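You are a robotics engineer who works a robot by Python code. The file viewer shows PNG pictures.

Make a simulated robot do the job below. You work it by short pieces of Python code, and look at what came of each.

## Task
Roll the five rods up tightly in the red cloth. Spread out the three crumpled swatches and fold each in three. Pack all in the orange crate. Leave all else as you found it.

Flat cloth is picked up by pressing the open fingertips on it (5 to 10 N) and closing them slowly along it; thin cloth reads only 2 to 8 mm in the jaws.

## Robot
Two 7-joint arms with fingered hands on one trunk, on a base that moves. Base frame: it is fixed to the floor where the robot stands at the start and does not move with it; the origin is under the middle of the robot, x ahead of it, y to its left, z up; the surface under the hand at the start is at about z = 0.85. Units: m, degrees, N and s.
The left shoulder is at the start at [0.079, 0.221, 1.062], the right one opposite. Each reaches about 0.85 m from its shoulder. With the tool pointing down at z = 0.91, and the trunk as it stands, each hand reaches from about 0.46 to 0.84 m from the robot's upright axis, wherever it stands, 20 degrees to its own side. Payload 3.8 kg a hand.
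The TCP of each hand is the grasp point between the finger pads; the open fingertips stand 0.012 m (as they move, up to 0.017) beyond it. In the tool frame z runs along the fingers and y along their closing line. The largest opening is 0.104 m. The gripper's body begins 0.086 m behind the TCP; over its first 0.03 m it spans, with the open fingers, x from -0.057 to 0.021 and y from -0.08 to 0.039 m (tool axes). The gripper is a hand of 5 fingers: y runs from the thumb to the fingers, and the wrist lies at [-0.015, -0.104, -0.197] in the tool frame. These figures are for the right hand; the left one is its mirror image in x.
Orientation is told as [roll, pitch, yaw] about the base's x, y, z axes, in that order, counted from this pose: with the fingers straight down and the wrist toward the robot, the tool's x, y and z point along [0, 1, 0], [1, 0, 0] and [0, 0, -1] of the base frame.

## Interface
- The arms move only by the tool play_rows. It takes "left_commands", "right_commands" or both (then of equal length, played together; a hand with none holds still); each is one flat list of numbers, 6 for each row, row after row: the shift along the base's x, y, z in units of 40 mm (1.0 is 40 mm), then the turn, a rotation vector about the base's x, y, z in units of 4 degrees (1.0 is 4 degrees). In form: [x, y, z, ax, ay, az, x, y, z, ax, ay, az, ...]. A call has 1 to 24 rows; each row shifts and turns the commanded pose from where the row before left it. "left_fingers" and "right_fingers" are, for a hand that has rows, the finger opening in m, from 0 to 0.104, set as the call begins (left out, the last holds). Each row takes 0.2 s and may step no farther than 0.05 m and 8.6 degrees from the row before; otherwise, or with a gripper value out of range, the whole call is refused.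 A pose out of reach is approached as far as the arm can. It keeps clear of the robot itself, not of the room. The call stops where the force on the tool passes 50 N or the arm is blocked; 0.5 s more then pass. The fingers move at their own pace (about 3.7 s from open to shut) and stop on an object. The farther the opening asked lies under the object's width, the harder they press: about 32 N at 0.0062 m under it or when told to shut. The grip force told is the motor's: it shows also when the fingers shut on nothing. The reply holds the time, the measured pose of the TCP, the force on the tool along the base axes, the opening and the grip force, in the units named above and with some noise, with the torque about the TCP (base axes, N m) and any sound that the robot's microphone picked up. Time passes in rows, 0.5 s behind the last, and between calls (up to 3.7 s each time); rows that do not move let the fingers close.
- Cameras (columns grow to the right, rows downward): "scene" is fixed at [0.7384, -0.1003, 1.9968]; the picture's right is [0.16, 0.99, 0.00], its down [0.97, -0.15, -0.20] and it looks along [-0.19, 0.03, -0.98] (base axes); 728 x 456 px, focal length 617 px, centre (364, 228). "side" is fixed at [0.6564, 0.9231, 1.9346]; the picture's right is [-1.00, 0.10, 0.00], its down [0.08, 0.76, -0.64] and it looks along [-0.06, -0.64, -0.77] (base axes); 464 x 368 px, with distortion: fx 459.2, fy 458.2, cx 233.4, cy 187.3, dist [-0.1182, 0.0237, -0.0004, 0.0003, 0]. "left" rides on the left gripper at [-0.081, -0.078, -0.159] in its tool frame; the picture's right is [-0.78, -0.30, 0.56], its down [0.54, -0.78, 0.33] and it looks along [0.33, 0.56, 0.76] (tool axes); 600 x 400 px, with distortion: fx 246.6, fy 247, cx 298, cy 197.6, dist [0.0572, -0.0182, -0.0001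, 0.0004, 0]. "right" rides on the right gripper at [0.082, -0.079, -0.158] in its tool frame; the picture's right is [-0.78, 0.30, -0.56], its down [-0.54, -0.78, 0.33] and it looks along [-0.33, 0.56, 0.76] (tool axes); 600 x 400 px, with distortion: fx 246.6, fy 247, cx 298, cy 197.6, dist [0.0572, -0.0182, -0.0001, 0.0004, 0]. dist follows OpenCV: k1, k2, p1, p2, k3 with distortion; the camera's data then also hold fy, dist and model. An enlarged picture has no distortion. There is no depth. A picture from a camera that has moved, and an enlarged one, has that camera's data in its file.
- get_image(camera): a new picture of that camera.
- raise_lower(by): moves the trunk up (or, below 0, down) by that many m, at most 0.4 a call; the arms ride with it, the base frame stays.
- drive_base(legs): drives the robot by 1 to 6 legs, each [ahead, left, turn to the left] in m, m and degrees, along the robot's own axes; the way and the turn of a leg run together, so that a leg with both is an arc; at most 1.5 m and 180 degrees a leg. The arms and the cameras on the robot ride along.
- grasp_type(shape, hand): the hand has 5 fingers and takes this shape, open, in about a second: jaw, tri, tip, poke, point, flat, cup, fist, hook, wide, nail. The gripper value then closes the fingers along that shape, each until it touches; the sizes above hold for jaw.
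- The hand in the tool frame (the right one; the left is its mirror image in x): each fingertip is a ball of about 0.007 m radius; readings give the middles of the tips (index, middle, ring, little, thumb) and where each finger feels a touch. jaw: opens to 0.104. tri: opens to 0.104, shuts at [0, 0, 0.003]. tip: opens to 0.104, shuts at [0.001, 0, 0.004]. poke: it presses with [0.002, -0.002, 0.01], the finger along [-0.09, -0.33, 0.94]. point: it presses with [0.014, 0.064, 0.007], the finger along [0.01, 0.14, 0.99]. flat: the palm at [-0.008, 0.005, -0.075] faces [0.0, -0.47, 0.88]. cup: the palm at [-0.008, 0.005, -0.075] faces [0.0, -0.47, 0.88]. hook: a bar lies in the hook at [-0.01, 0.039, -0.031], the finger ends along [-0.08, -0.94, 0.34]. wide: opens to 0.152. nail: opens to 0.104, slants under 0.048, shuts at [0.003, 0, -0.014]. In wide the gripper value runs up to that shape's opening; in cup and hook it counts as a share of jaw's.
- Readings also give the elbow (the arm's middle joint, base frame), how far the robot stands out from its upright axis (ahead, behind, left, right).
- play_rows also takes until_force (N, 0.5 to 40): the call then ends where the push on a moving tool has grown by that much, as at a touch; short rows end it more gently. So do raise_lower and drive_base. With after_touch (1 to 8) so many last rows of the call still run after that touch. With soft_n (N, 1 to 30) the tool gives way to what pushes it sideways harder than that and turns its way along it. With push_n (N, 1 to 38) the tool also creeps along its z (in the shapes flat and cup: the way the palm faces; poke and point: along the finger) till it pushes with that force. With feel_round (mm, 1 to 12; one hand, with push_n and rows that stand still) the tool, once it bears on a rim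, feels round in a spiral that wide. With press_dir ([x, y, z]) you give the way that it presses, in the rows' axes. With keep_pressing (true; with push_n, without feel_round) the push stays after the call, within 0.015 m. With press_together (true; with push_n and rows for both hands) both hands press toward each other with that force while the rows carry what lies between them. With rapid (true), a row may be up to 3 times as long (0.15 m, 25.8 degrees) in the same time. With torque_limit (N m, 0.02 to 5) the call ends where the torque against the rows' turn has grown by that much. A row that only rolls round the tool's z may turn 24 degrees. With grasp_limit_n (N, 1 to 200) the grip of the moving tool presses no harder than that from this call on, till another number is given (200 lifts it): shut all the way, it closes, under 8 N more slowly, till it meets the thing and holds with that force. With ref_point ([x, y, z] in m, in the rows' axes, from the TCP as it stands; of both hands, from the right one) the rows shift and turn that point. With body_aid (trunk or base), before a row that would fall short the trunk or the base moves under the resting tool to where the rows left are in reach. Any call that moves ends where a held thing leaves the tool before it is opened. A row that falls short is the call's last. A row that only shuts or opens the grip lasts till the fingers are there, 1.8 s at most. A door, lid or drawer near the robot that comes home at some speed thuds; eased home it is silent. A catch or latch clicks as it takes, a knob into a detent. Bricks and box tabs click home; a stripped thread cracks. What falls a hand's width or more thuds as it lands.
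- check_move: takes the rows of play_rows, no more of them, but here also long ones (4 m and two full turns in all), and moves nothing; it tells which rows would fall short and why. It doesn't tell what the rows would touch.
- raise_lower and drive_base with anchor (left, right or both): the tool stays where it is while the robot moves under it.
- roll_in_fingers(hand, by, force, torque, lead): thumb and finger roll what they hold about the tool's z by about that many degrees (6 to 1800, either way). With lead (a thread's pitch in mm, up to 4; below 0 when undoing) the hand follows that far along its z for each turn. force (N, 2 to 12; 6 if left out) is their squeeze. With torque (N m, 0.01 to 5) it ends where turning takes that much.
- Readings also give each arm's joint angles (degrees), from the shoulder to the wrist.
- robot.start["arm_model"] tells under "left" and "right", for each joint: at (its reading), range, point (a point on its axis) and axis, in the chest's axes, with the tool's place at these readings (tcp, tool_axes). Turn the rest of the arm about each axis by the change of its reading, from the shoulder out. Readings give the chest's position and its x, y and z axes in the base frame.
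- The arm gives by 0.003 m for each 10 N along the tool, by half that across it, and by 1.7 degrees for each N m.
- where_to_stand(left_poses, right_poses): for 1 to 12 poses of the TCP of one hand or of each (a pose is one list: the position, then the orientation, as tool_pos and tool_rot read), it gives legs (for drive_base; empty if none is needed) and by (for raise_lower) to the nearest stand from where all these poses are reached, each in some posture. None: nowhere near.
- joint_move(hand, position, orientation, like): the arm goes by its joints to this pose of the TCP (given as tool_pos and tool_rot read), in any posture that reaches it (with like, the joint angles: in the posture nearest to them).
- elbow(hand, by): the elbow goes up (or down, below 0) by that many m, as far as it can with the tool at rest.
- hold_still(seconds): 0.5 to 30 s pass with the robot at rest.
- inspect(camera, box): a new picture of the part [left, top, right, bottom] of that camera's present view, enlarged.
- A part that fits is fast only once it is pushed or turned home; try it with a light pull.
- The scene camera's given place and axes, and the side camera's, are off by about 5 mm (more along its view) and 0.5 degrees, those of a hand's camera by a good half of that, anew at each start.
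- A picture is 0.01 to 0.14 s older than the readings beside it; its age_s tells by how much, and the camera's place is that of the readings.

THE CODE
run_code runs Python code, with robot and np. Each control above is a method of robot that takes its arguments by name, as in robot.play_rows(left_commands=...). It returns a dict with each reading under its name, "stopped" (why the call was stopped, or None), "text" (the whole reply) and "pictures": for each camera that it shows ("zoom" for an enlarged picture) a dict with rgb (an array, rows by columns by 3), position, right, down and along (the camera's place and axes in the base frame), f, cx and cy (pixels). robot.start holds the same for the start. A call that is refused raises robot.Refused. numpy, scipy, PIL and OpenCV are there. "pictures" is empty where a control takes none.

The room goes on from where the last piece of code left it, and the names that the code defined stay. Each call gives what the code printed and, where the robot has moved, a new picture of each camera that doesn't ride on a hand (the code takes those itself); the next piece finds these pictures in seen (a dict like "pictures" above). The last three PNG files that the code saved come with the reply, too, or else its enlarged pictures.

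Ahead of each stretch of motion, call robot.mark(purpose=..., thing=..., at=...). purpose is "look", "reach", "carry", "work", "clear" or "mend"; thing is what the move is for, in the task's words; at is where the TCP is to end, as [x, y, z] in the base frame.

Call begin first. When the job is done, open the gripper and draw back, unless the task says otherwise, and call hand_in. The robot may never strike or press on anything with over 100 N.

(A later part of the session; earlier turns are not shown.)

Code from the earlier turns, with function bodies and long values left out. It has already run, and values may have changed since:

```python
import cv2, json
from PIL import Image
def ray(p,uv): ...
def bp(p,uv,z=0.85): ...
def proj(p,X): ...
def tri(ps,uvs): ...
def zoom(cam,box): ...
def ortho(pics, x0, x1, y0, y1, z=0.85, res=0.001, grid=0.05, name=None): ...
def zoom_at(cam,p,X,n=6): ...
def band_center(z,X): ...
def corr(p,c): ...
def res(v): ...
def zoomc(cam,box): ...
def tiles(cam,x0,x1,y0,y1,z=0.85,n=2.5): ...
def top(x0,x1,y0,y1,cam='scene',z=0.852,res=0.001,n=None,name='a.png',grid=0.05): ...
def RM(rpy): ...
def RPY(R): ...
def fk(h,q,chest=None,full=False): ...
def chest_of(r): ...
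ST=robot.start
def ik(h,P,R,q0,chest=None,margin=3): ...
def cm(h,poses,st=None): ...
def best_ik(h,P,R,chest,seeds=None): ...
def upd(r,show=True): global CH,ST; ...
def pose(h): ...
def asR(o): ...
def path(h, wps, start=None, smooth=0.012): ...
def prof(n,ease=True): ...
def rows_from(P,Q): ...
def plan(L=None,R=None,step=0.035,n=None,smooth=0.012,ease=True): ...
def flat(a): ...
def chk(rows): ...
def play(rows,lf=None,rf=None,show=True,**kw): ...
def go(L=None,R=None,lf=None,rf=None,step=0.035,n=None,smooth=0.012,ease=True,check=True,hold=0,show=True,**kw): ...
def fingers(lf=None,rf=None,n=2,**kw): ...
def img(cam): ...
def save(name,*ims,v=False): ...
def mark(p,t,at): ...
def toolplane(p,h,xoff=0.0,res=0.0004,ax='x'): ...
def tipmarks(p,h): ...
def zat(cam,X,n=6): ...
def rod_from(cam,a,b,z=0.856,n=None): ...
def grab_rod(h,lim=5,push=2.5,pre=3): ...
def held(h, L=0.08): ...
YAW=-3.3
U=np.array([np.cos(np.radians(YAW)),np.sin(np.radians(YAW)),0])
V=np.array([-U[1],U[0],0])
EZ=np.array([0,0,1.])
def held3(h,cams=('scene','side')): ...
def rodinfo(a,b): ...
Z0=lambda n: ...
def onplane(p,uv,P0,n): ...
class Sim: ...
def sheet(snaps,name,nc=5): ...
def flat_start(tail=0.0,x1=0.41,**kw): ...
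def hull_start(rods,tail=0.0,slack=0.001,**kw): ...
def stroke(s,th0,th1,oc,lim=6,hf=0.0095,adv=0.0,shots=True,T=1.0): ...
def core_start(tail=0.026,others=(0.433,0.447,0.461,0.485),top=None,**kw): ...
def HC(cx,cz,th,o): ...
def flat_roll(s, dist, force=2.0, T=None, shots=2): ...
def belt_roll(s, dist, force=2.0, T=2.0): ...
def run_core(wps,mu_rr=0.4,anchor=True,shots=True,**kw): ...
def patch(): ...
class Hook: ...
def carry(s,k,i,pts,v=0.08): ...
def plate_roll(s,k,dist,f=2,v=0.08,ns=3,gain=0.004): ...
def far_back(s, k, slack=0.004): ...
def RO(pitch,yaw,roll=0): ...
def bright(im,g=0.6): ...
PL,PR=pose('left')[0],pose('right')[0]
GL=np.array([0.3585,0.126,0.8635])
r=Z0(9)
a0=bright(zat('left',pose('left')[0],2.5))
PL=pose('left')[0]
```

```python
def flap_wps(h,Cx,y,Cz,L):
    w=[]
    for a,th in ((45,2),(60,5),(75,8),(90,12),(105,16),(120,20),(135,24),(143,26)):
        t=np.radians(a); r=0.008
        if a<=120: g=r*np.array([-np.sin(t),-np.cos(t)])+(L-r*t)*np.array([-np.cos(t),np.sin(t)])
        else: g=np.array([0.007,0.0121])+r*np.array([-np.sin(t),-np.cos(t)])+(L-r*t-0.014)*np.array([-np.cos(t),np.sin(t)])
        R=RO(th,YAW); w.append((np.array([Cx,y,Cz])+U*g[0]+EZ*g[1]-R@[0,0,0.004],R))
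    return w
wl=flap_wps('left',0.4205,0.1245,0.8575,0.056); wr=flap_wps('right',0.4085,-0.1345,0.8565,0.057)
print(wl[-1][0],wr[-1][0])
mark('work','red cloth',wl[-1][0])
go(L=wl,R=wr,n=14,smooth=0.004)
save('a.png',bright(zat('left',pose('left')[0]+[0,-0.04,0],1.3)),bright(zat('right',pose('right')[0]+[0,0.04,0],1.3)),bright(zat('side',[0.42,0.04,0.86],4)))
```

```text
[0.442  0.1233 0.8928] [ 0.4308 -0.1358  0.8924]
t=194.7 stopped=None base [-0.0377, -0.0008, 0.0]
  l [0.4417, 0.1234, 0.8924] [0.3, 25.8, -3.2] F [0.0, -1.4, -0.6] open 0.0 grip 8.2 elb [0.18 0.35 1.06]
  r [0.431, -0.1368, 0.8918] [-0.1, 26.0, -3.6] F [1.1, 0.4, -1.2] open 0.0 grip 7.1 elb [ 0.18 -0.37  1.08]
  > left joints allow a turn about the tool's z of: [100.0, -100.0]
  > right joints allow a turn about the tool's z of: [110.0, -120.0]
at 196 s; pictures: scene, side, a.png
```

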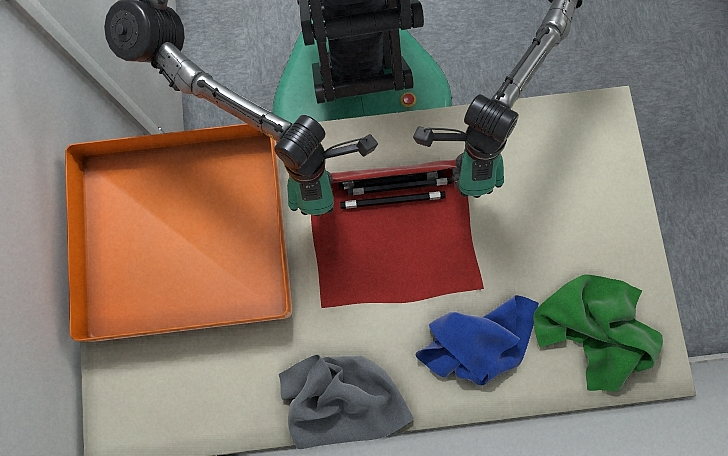

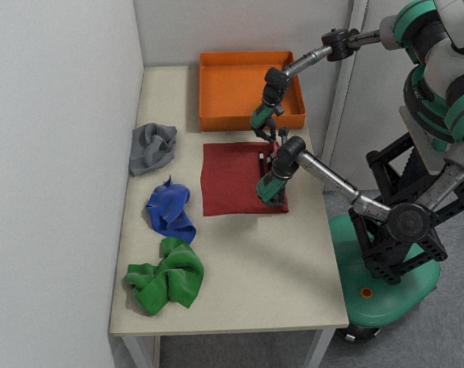

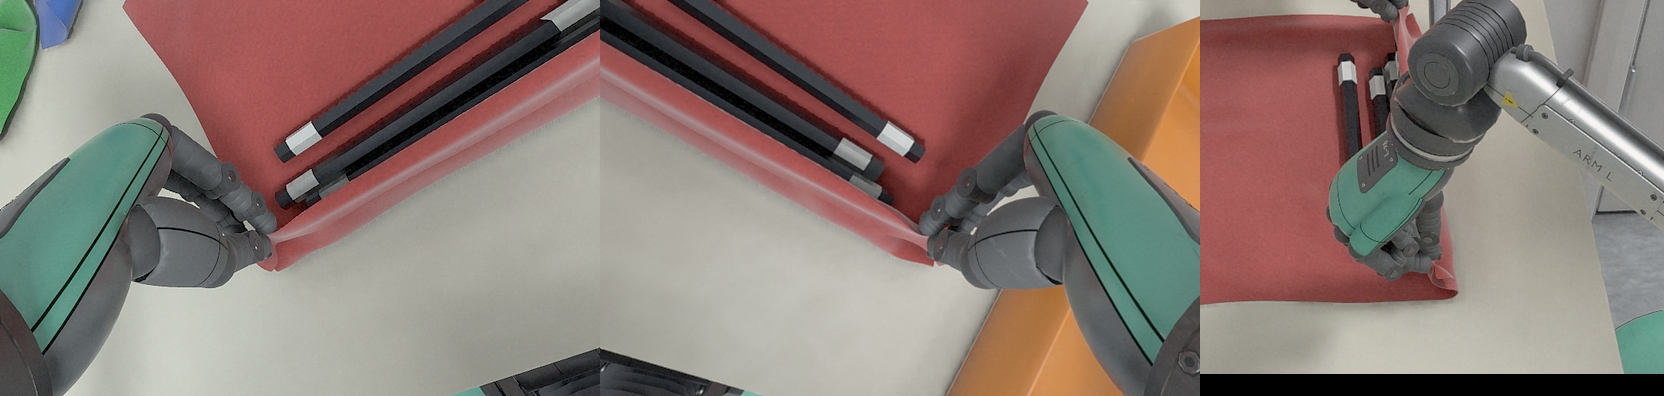

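```python
top(0.36,0.54,-0.17,0.17,res=0.0003,z=0.857,name='c.png',grid=0.02)
Image.fromarray(bright(np.array(Image.open('c.png')))).save('c.png')
save('a.png',bright(zat('left',[0.45,0.095,0.86],4),0.5),bright(zat('right',[0.44,-0.10,0.86],4),0.5),bright(zat('side',[0.44,-0.1,0.865],6)))
```

```text
at 196 s; pictures: c.png, a.png
```

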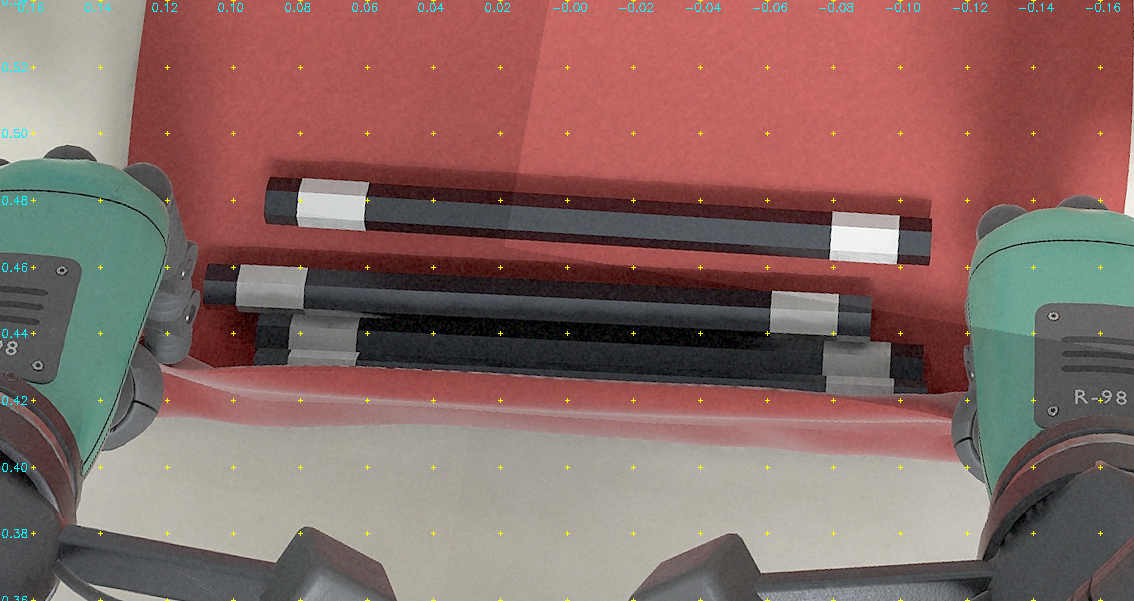

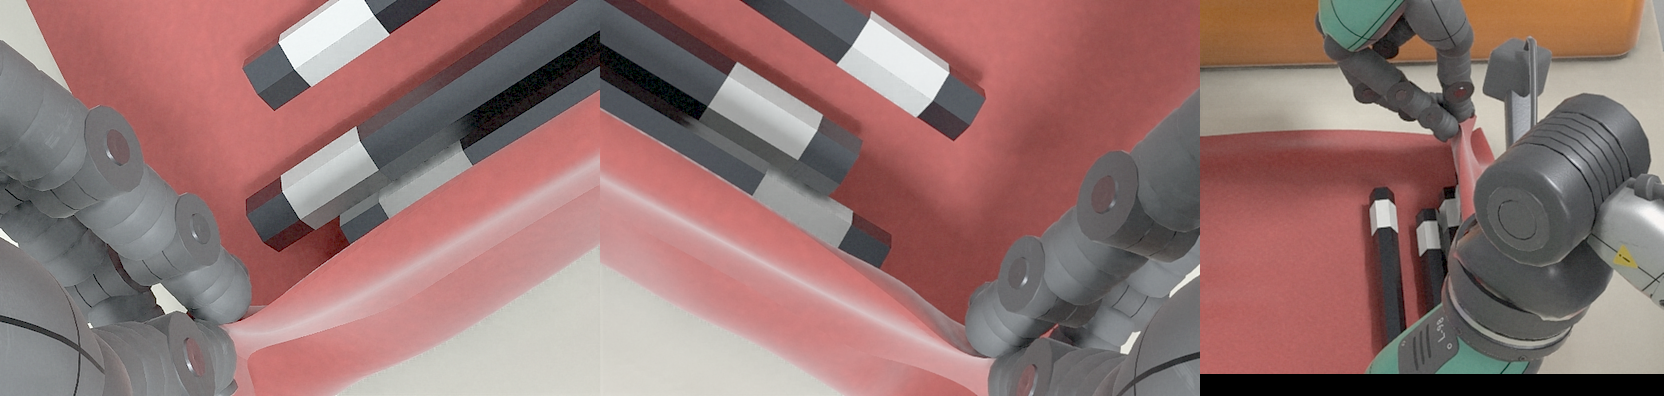

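```python
mark('mend','red cloth',[0.366,0.126,0.866])
wl=flap_wps('left',0.4235,0.1245,0.8575,0.052)[::-1][2:]+[(np.array([0.3715,0.126,0.872]),RO(0,YAW)),(np.array([0.368,0.126,0.866]),RO(0,YAW))]
wr=flap_wps('right',0.4115,-0.1335,0.8565,0.053)[::-1][2:]+[(np.array([0.358,-0.132,0.872]),RO(0,YAW)),(np.array([0.354,-0.131,0.866]),RO(0,YAW))]
go(L=wl,R=wr,n=12,smooth=0.004,show=False)
r=Z0(4); r[1:,2]=0.004/0.04
play({'left':r,'right':r},lf=0.022,rf=0.03)
top(0.30,0.54,-0.17,0.17,res=0.0003,z=0.857,name='c.png',grid=0.02)
Image.fromarray(bright(np.array(Image.open('c.png')))).save('c.png')
zs=zat('side',[0.445,0.09,0.87]); a1=cv2.resize(bright(zs['rgb'][90:270,110:350],0.55),None,fx=3,fy=3,interpolation=cv2.INTER_CUBIC); save('a.png',a1)
```

```text
t=200.4 stopped=None base [-0.0377, -0.0007, 0.0]
  l [0.3689, 0.1258, 0.878] [-0.5, 0.4, -3.2] F [0.2, 0.0, -0.2] open 0.0215 grip 0.0 elb [0.09 0.42 1.05]
  r [0.3539, -0.1307, 0.8785] [0.0, 0.1, -2.9] F [-0.1, -0.6, -0.4] open 0.0312 grip 0.0 elb [ 0.1  -0.44  1.07]
  > left joints allow a turn about the tool's z of: [230.0, -50.0]
  > right joints allow a turn about the tool's z of: [40.0, -240.0]
at 200 s; pictures: scene, side, c.png, a.png
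```

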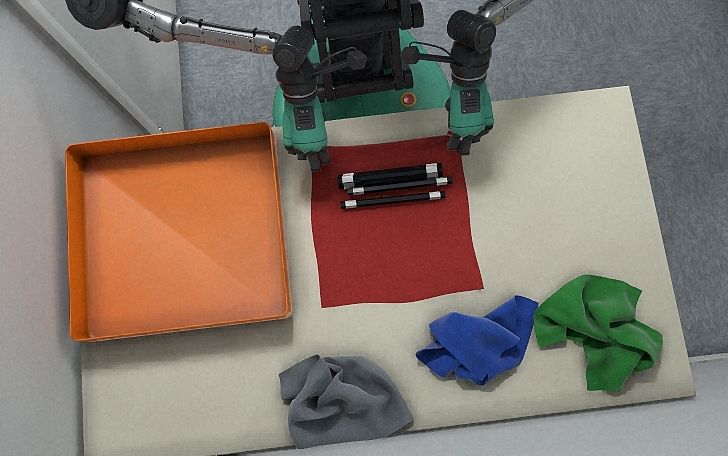

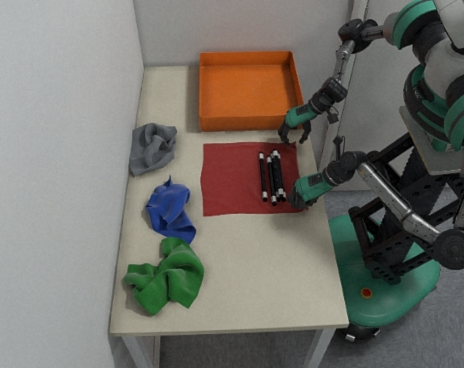

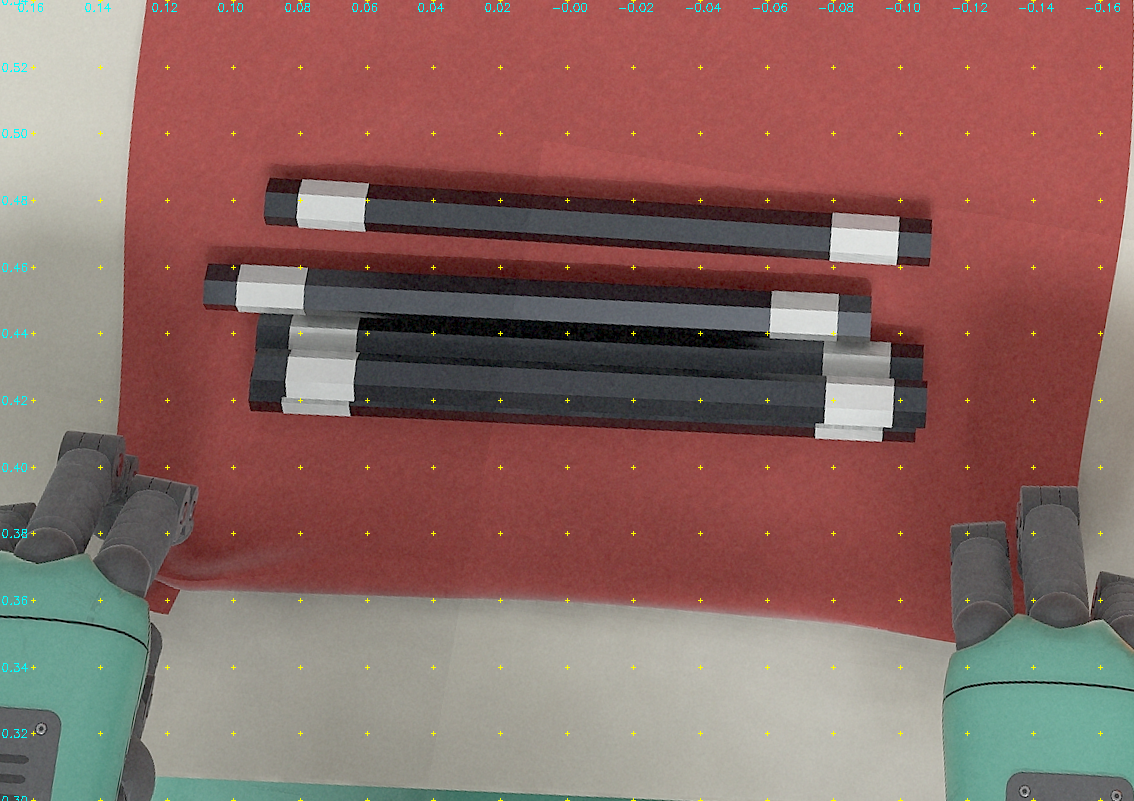

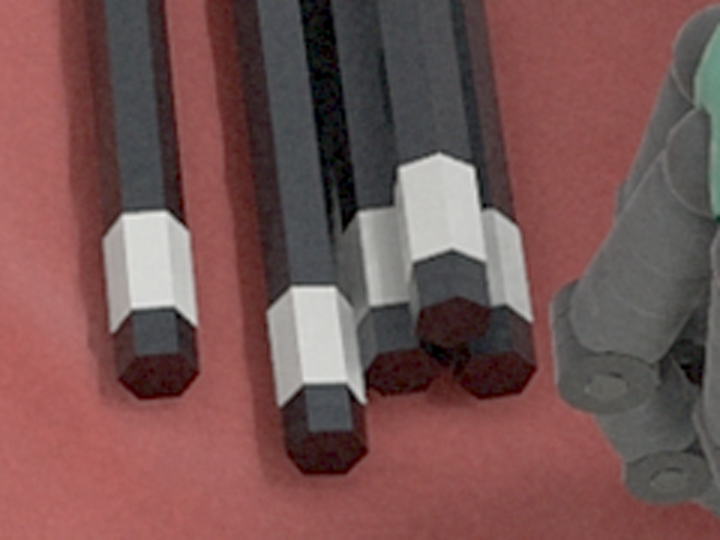

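```python
mark('mend','rod',[0.507,-0.010,0.862])
PL,PR=pose('left')[0],pose('right')[0]
yA=-3.7
go(L=[(PL+[0,0,0.04],None),([0.46,0.06,0.925],RO(0,yA)),([0.502,-0.011,0.905],RO(0,yA)),([0.502,-0.011,0.878],RO(0,yA))],R=[(PR+[0,0,0.05],None),([0.39,-0.17,0.945],RO(0,YAW)),([0.41,-0.225,0.955],RO(0,YAW))],lf=0.068,rf=0.053,step=0.025,smooth=0.01)
print(ST['left_fingertips'])
save('a.png',bright(zat('left',[0.44,-0.02,0.86],1.5)),bright(img('right')))
top(0.30,0.54,-0.17,0.17,res=0.0004,z=0.851,name='c.png',grid=0.02)
Image.fromarray(bright(np.array(Image.open('c.png')))).save('c.png')
```

```text
t=203.5 stopped=None base [-0.0377, -0.0007, 0.0]
  l [0.5016, -0.011, 0.878] [-0.2, -0.1, -3.7] F [0.0, -0.3, 0.1] open 0.0696 grip 0.0 elb [0.2  0.27 1.04]
  r [0.4098, -0.225, 0.955] [-0.1, -0.3, -3.4] F [-0.1, -0.8, -0.3] open 0.052 grip 0.1 elb [ 0.08 -0.48  1.14]
  > left joints allow a turn about the tool's z of: [110.0, -90.0]
  > right joints allow a turn about the tool's z of: [110.0, -220.0]
[[-0.0089, 0.0407, 0.0038], [0.0094, 0.0403, 0.0038], [0.0254, -0.0068, -0.0548], [0.0367, -0.0083, -0.0625], [-0.0002, -0.0434, 0.0025]]
at 204 s; pictures: scene, side, a.png, c.png
```

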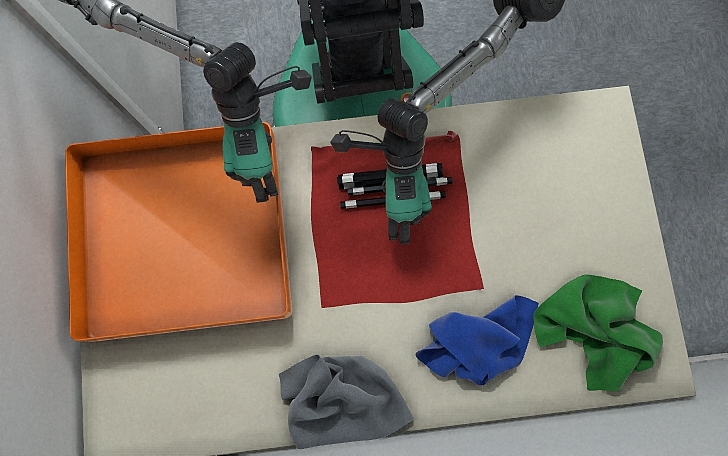

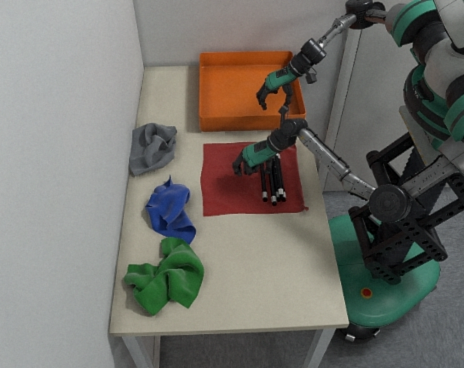

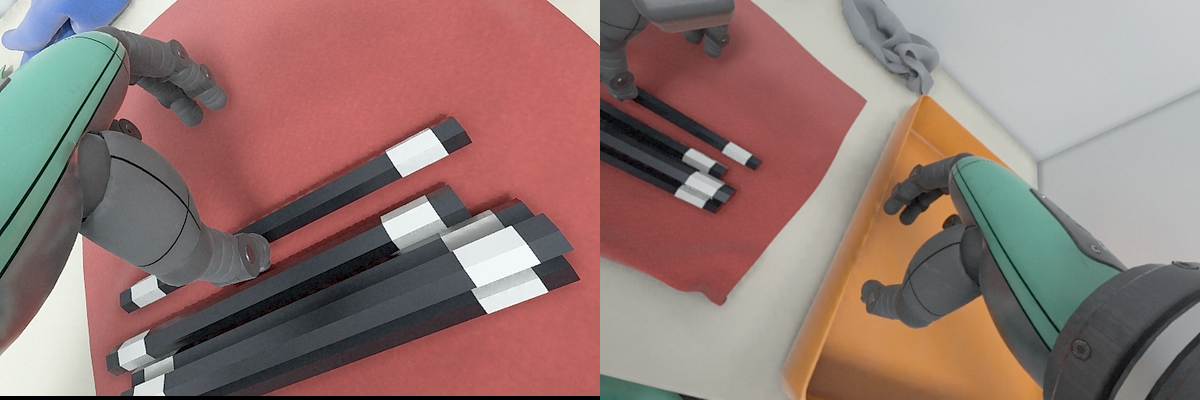

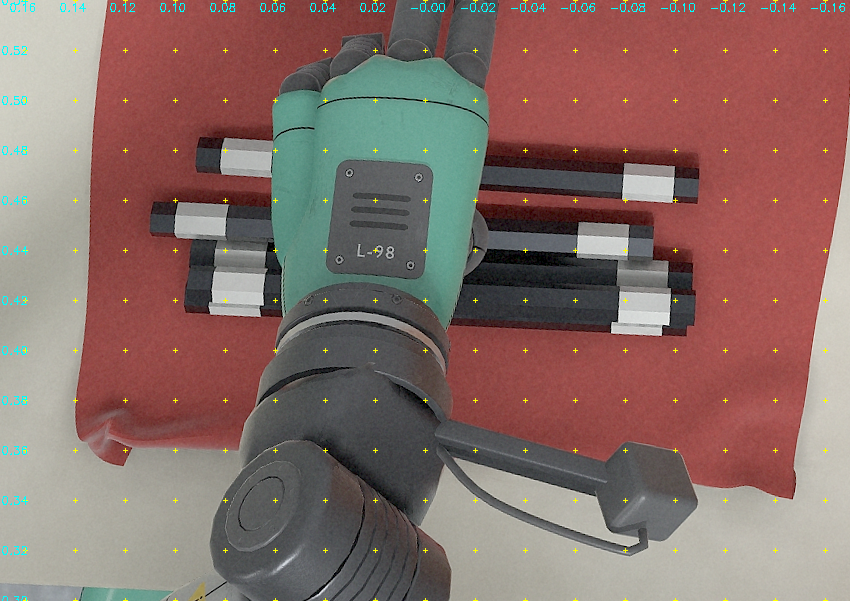

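```python
go(L=[([0.5045,-0.011,0.8735],RO(0,yA)),([0.5125,-0.0115,0.8645],RO(0,yA))],n=5,smooth=0,check=False,until_force=5)
if not ST['stopped']:
    r=Z0(10); r[3:8,:3]=-U*0.006/5/0.04
    play({'left':r},lf=0.021)
o=rod_from('scene',[0.508,0.07],[0.498,-0.09],z=0.857); print(o)
save('a.png',bright(zat('left',[0.48,-0.02,0.86],1.5)),bright(zat('side',[0.46,0.07,0.86],6)))
```

```text
t=204.9 stopped=None base [-0.0377, -0.0007, 0.0]
  l [0.5126, -0.0113, 0.8651] [0.3, -0.1, -3.7] F [-0.2, 0.4, -0.2] open 0.0694 grip 0.0 elb [0.2  0.27 1.04]
  r [0.4099, -0.2249, 0.9548] [-0.1, -0.3, -3.4] F [-0.3, -0.7, -0.3] open 0.052 grip 0.1 elb [ 0.08 -0.48  1.14]
  > left joints allow a turn about the tool's z of: [100.0, -80.0]
t=208.0 stopped=None base [-0.0377, -0.0007, 0.0]
  l [0.5067, -0.0103, 0.8646] [0.4, -0.1, -3.7] F [-0.3, -0.2, 0.0] open 0.0219 grip 0.0 elb [0.2  0.27 1.04]
  r [0.4097, -0.225, 0.9547] [-0.1, -0.3, -3.4] F [-0.1, -0.6, -0.3] open 0.052 grip 0.1 elb [ 0.08 -0.48  1.14]
  > left_mean force: [-0.19, -0.05, 0.02]
  > right_mean force: [-0.18, -0.59, -0.37]
  > left joints allow a turn about the tool's z of: [110.0, -80.0]
[array([0.5101, 0.0711]), array([ 0.5101, -0.0898])]
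at 208 s; pictures: scene, side, a.png
```

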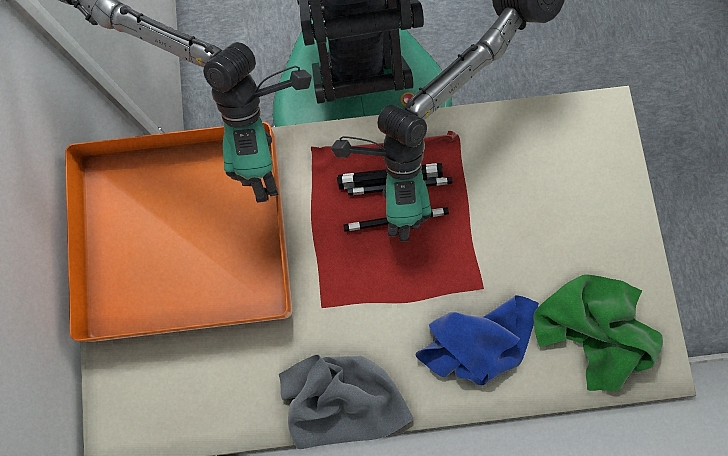

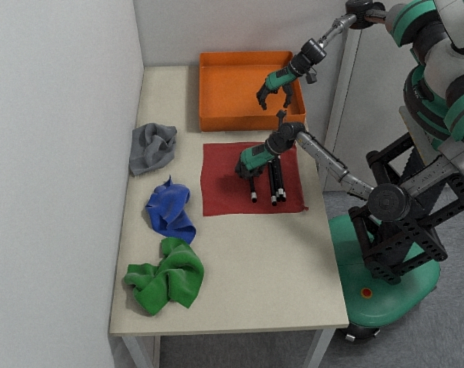

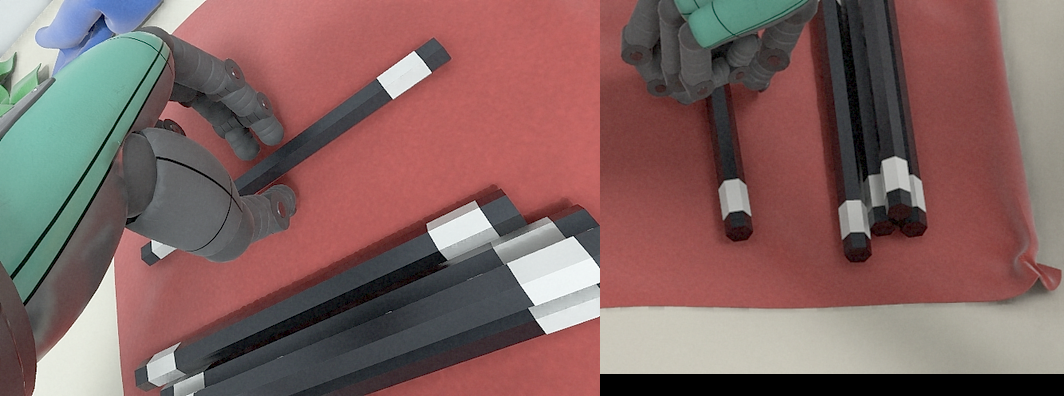

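```python
r=Z0(5); r[0,4]=1.0/4; r[0,5]=1.5/4; r[0,0]=0.0012/0.04
play({'left':r},push_n=4,show=False)
play({'left':Z0(8)},lf=0,push_n=4,grasp_limit_n=5)
mark('carry','rod',[0.446,0.009,0.883])
PL=pose('left')[0]
rows=plan(L=[(PL+[0,0,0.03],None),([0.505,0.009,0.892],RO(28,-3.2))],step=0.016,smooth=0.005); play(rows,show=False)
go(R=[([0.431,-0.10,0.925],RO(0,YAW)),([0.431,-0.073,0.90],RO(0,YAW)),([0.4305,-0.072,0.862],RO(0,YAW))],step=0.022,smooth=0.008)
play({'right':Z0(6)},rf=0.033,grasp_limit_n=3.5)
top(0.39,0.54,-0.12,0.13,res=0.00025,z=0.857,name='c.png',grid=0.01); Image.fromarray(bright(np.array(Image.open('c.png')))).save('c.png')
zs=zat('side',[0.47,0.09,0.87]); save('a.png',bright(zs,0.55),bright(img('right')))
```

```text
t=211.9 stopped=None base [-0.0377, -0.0007, 0.0]
  l [0.5081, -0.0112, 0.8601] [0.3, 0.9, -2.5] F [0.2, -0.6, 3.9] open 0.0093 grip 5.4 elb [0.2  0.26 1.04]
  r [0.4097, -0.2251, 0.9547] [-0.1, -0.4, -3.4] F [0.0, -0.6, -0.4] open 0.052 grip 0.0 elb [ 0.08 -0.48  1.14]
  > left_mean force: [0.08, -0.62, 3.8]
  > left_touch: [[-0.0085, 0.0069, 0.0049], [0.0071, 0.0048, 0.005], -, -, [-0.0001, -0.0072, 0.0037]]
  > right_mean force: [-0.17, -0.59, -0.41]
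  > left joints allow a turn about the tool's z of: [100.0, -70.0]
t=217.6 stopped=None base [-0.0377, -0.0007, 0.0]
  l [0.5053, 0.0096, 0.8891] [0.1, 27.9, -3.0] F [-0.4, -1.0, -0.9] open 0.0092 grip 5.2 elb [0.24 0.22 1.09]
  r [0.4296, -0.0713, 0.8621] [-0.1, 0.2, -3.3] F [0.0, -0.3, -0.2] open 0.052 grip 0.1 elb [ 0.16 -0.36  1.05]
  > left_touch: [[-0.0077, 0.0052, 0.005], [0.0082, 0.0049, 0.0059], -, -, [0.0002, -0.0078, 0.0029]]
  > right joints allow a turn about the tool's z of: [90.0, -180.0]
t=219.5 stopped=None base [-0.0377, -0.0007, 0.0]
  l [0.5052, 0.0096, 0.8892] [0.1, 27.9, -3.0] F [-0.3, -0.8, -1.0] open 0.0092 grip 4.6 elb [0.24 0.22 1.09]
  r [0.4297, -0.0716, 0.8623] [-0.1, 0.2, -3.3] F [0.1, -0.4, 0.6] open 0.0375 grip 3.1 elb [ 0.16 -0.36  1.05]
  > left_mean force: [-0.38, -0.89, -0.94]
  > left_touch: [[-0.0077, 0.0052, 0.0047], [0.0079, 0.0049, 0.0048], -, -, [0.0005, -0.0083, 0.004]]
  > right_mean force: [0.09, -0.4, 0.16]
  > right_touch: [[0.0093, 0.0201, 0.005], [-0.0088, 0.0202, 0.0053], -, -, [0.0004, -0.0208, 0.0047]]
  > right joints allow a turn about the tool's z of: [90.0, -180.0]
at 220 s; pictures: scene, side, c.png, a.png
```

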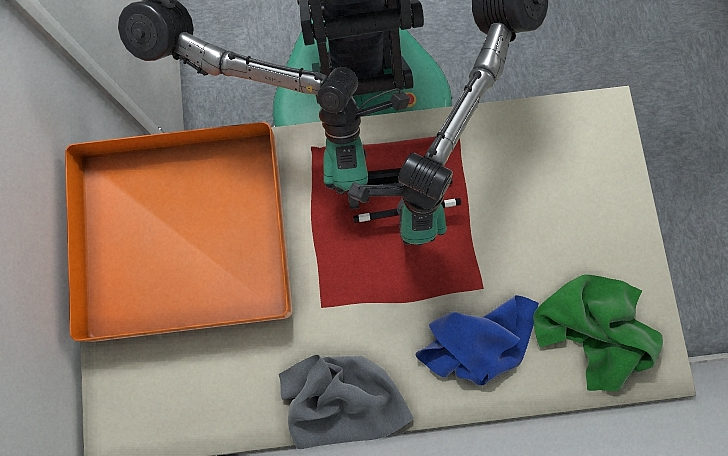

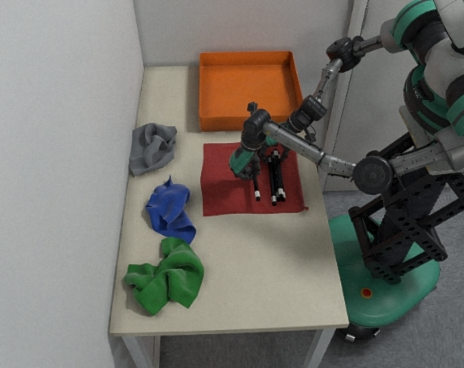

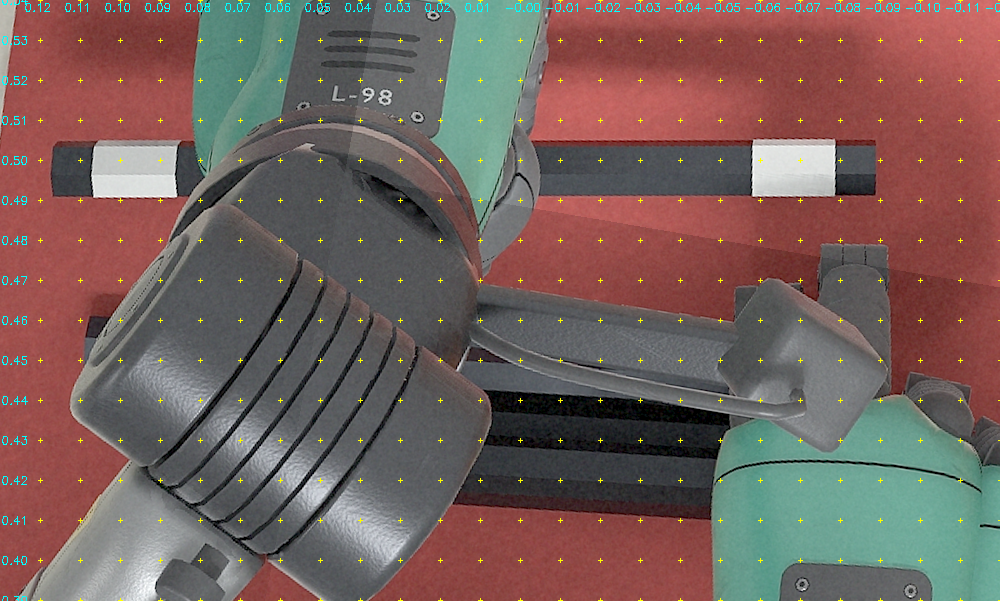

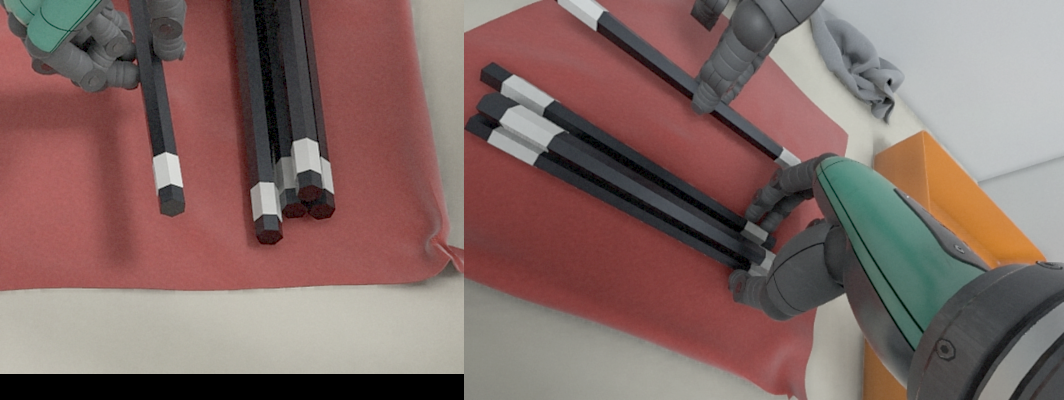

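```python
pts=onplane(zs,[(294,208),(321,208),(309,191)],[0.44,0.093,0.86],V); print(pts, onplane(zs,[(268,235)],[0.44,0.109,0.86],V))
gx=pts[0][0]+0.0071-(0.093-0.009)*0.061; print('groove x at y=.009',gx)
tx=gx+0.0012+0.0008
go(L=[([0.500,0.05,0.894],RO(28,-5)),([tx+0.004,0.055,0.894],RO(28,-6.6)),([tx,0.009,0.889],RO(28,-6.6))],step=0.018,smooth=0.008)
zs=zat('side',[0.44,0.09,0.87]); a1=cv2.resize(bright(zs['rgb'][90:270,130:330],0.55),None,fx=3,fy=3,interpolation=cv2.INTER_CUBIC)
save('a.png',a1,bright(zat('right',[0.44,0.01,0.875],1.5),0.55))
top(0.40,0.47,-0.08,0.13,res=0.0002,z=0.885,name='c.png',grid=0.01); Image.fromarray(bright(np.array(Image.open('c.png')),0.55)).save('c.png')
```

```text
[[0.4388 0.0931 0.8561]
 [0.4252 0.0939 0.8556]
 [0.4324 0.0934 0.8696]] [[0.4542 0.1082 0.8551]]
groove x at y=.009 0.44078878392956344
t=221.9 stopped=None base [-0.0377, -0.0007, 0.0]
  l [0.4427, 0.0086, 0.8893] [0.0, 28.1, -6.4] F [0.3, -0.9, -0.7] open 0.0092 grip 4.9 elb [0.22 0.26 1.07]
  r [0.4298, -0.0716, 0.8624] [-0.1, 0.1, -3.3] F [0.2, 0.0, 0.3] open 0.0375 grip 3.5 elb [ 0.16 -0.36  1.05]
  > left_touch: [[-0.0085, 0.0053, 0.0048], [0.0077, 0.0048, 0.0051], -, -, [0.0001, -0.0076, 0.0037]]
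  > right_touch: [[0.0076, 0.0196, 0.0049], [-0.0089, 0.0199, 0.0049], -, -, [0.0003, -0.0209, 0.0056]]
  > left joints allow a turn about the tool's z of: [90.0, -80.0]
at 222 s; pictures: scene, side, a.png, c.png
```

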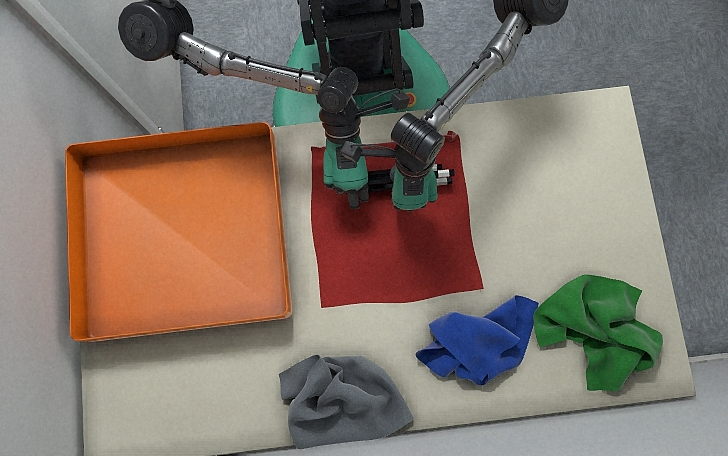

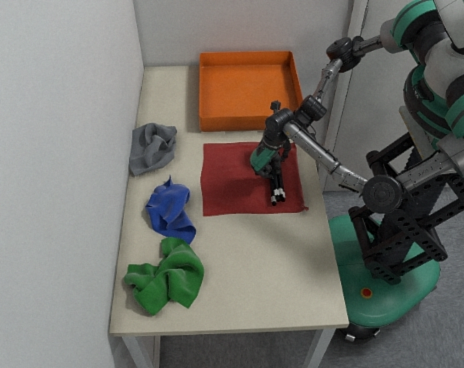

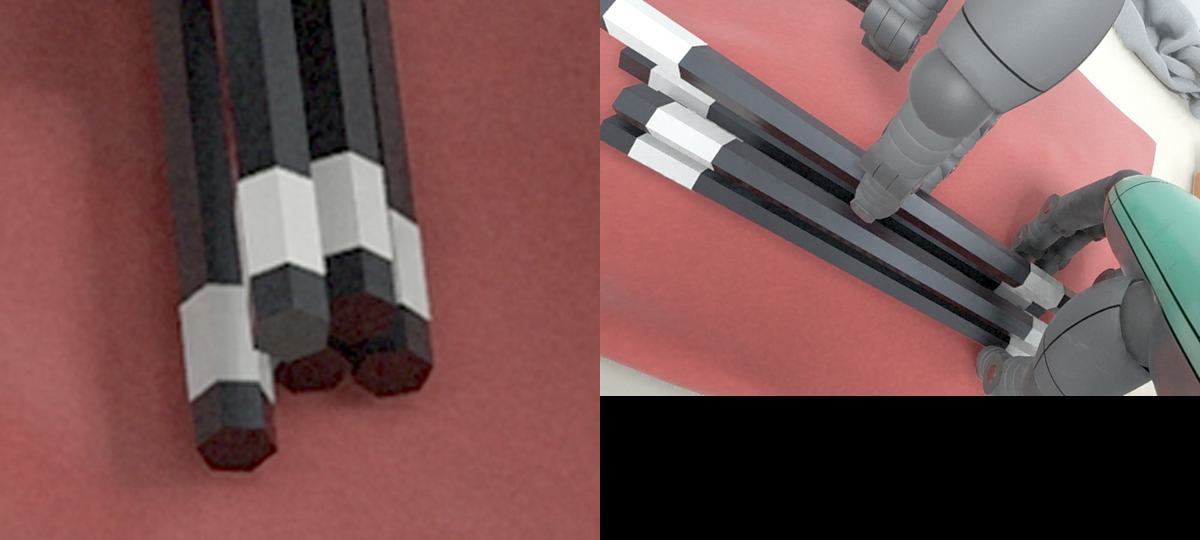

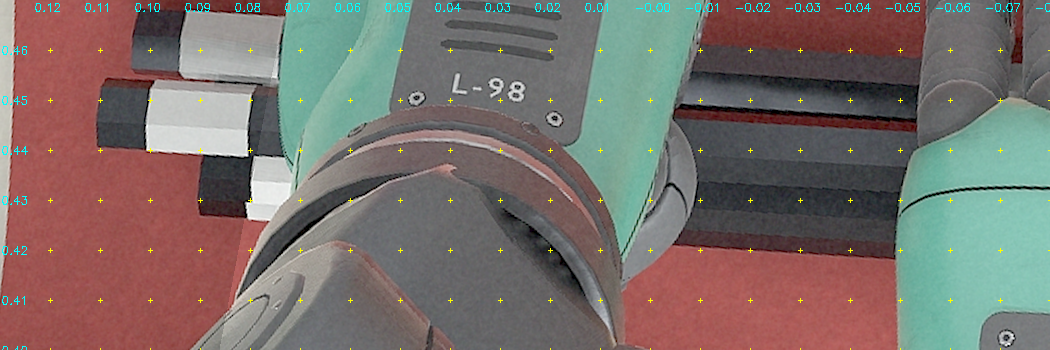

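```python
go(L=[([0.4425,0.008,0.8828],RO(28,-6.6))],n=3,check=False,show=False)
mark('clear','rod',[0.37,0.14,0.92])
r=Z0(3); r[1,2]=r[2,2]=0.001/0.04
play({'left':r},lf=0.020,show=False)
P=pose('left')[0]
go(L=[(P+[0.008,0.004,0.035],None),([0.43,0.13,0.93],RO(22,-15)),([0.375,0.165,0.925],RO(0,-25))],step=0.025,smooth=0.01)
zs=zat('side',[0.44,0.09,0.87]); a1=cv2.resize(bright(zs['rgb'][90:270,130:330],0.55),None,fx=2,fy=2,interpolation=cv2.INTER_CUBIC)
save('a.png',a1,bright(zat('left',[0.362,0.125,0.853],4),0.7),bright(zat('side',[0.36,0.125,0.855],6)))
save('b.png',bright(zat('scene',[0.35,-0.14,0.853],6)),bright(zat('right',[0.345,-0.135,0.853],3)))
```

```text
t=227.9 stopped=None base [-0.0377, -0.0008, 0.0]
  l [0.3744, 0.1644, 0.9258] [0.4, -0.1, -24.9] F [-0.2, 0.0, 0.0] open 0.0187 grip 0.0 elb [0.07 0.47 1.1 ]
  r [0.4297, -0.0716, 0.8624] [-0.1, 0.2, -3.3] F [-0.2, -0.2, 0.5] open 0.0376 grip 3.6 elb [ 0.16 -0.36  1.05]
  > right_touch: [[0.0088, 0.0196, 0.0052], [-0.0085, 0.02, 0.0054], -, -, [0.0004, -0.0207, 0.0051]]
  > left joints allow a turn about the tool's z of: [210.0, -70.0]
at 228 s; pictures: scene, side, a.png, b.png
```

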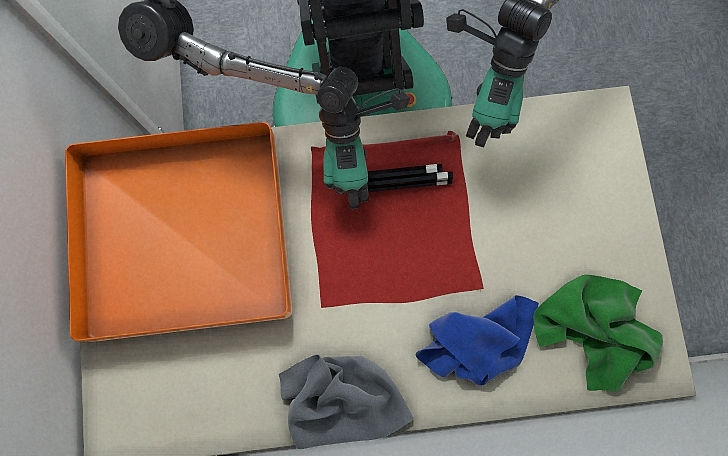

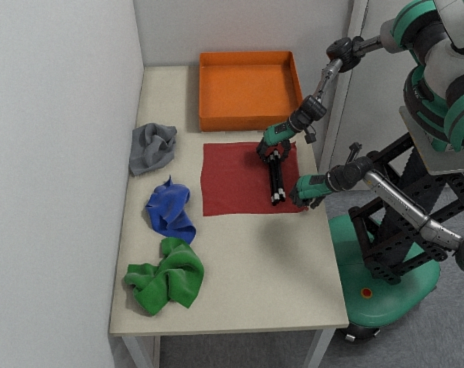

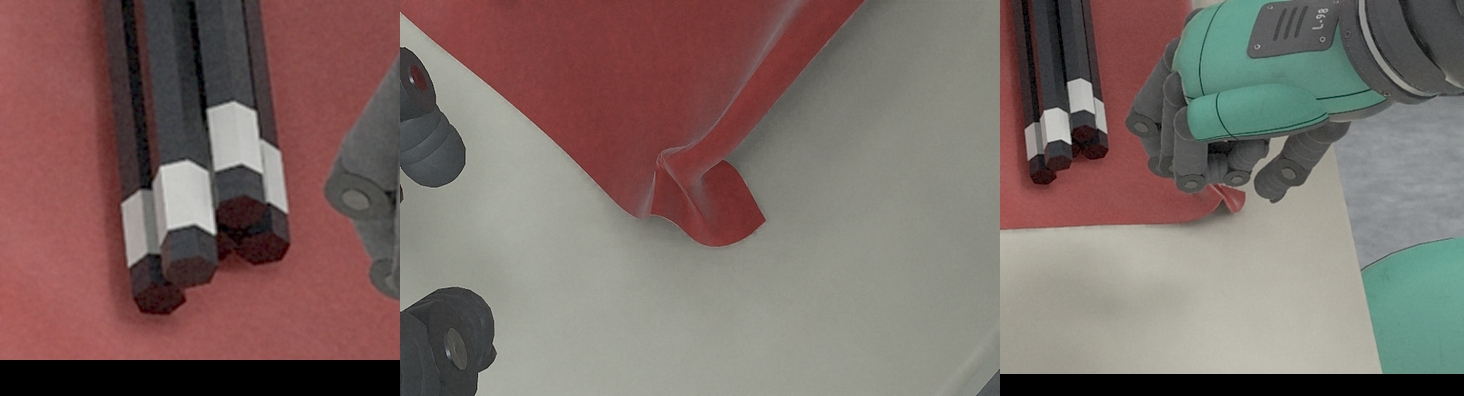

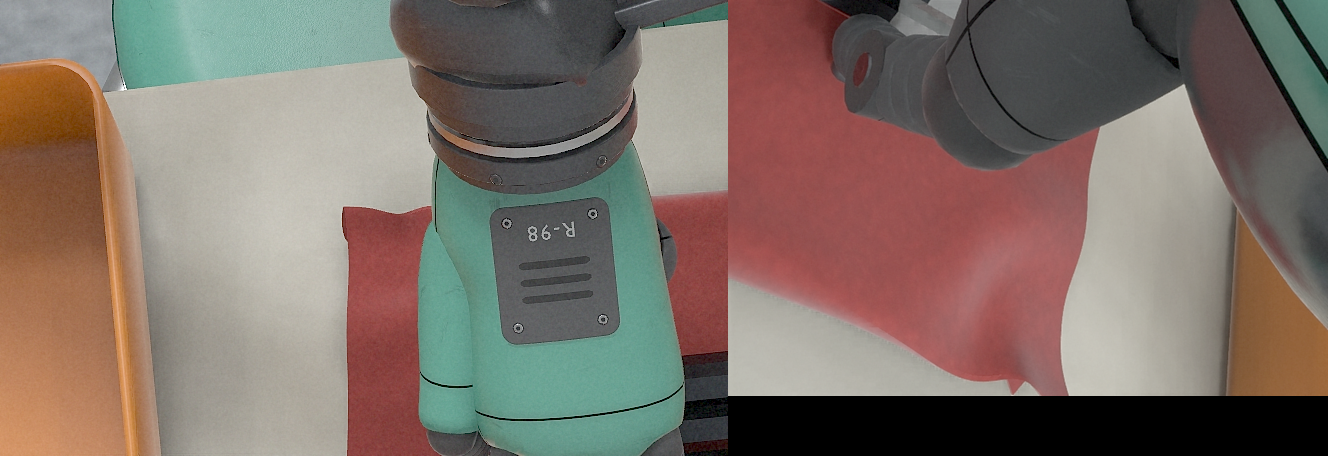

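```python
z1=zat('left',[0.362,0.125,0.853],3)
ortho([z1],0.32,0.41,0.07,0.17,z=0.849,res=0.0002,grid=0.01,name='a.png'); A1=bright(np.array(Image.open('a.png')),0.7)
top(0.32,0.41,0.07,0.17,z=0.850,res=0.0002,grid=0.01,name='a.png'); A2=bright(np.array(Image.open('a.png')),0.7)
top(0.32,0.41,-0.18,-0.08,z=0.850,res=0.0002,grid=0.01,name='a.png'); A3=bright(np.array(Image.open('a.png')),0.7)
save('a.png',A1,A2,A3)
```

```text
at 228 s; pictures: a.png
```

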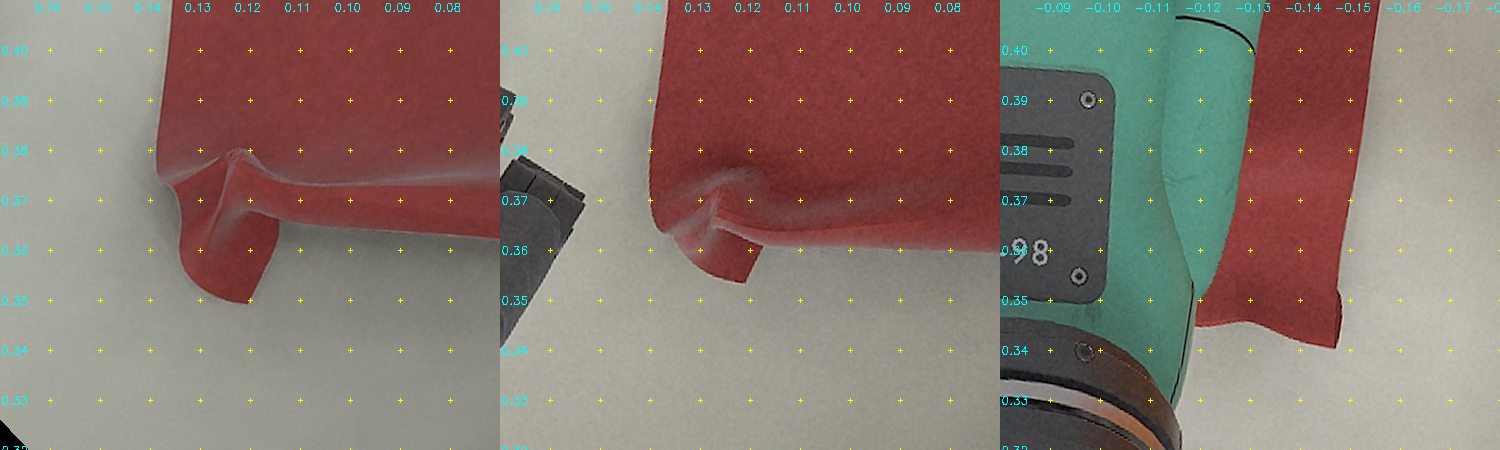

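```python
def at(pt,R,off): return (np.array(pt,float)-R@np.array(off),R)
TH=[-0.002,-0.0215,0.012]
Rl=RO(-12,-93)
mark('mend','red cloth',at([0.333,0.144,0.849],Rl,TH)[0])
go(L=[at([0.354,0.130,0.89],Rl,TH),at([0.355,0.1235,0.852],Rl,TH)],step=0.03,smooth=0.008)
play({'left':Z0(4)},push_n=2.5,show=False)
a0=bright(zat('left',[0.355,0.11,0.853],2),0.7)
r=np.zeros((8,6)); r[:,:3]=np.outer(np.diff(prof(8)),[-0.0225,0.021,0])/0.04
play({'left':r},push_n=2.5)
save('a.png',a0,bright(zat('left',[0.345,0.11,0.853],1.5),0.7))
top(0.30,0.48,-0.18,0.18,res=0.0004,z=0.851,name='c.png',grid=0.02); Image.fromarray(bright(np.array(Image.open('c.png')))).save('c.png')
```

```text
t=231.4 stopped=None base [-0.0377, -0.0007, 0.0]
  l [0.3567, 0.1053, 0.8685] [-0.2, -11.9, -92.9] F [0.1, 0.1, 0.5] open 0.0187 grip 0.1 elb [0.1  0.43 1.06]
  r [0.4296, -0.0716, 0.8626] [-0.1, 0.2, -3.3] F [0.0, -0.3, 0.7] open 0.0367 grip 4.2 elb [ 0.16 -0.36  1.05]
  > right_touch: [[0.0088, 0.0201, 0.005], [-0.0095, 0.0198, 0.0048], -, -, [-0.0001, -0.0212, 0.0049]]
  > left joints allow a turn about the tool's z of: [140.0, -150.0]
t=234.5 stopped=None base [-0.0377, -0.0008, 0.0]
  l [0.3341, 0.1259, 0.8647] [-0.2, -11.9, -92.9] F [0.6, -1.0, 3.1] open 0.0215 grip 0.0 elb [0.08 0.44 1.07]
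  r [0.4296, -0.0717, 0.8625] [-0.1, 0.1, -3.3] F [-0.2, -0.2, 0.6] open 0.037 grip 3.1 elb [ 0.16 -0.36  1.05]
  > right_touch: [[0.0086, 0.0201, 0.0052], [-0.0082, 0.0201, 0.0048], -, -, [0.0004, -0.021, 0.0053]]
  > left joints allow a turn about the tool's z of: [140.0, -150.0]
at 235 s; pictures: scene, side, a.png, c.png
```

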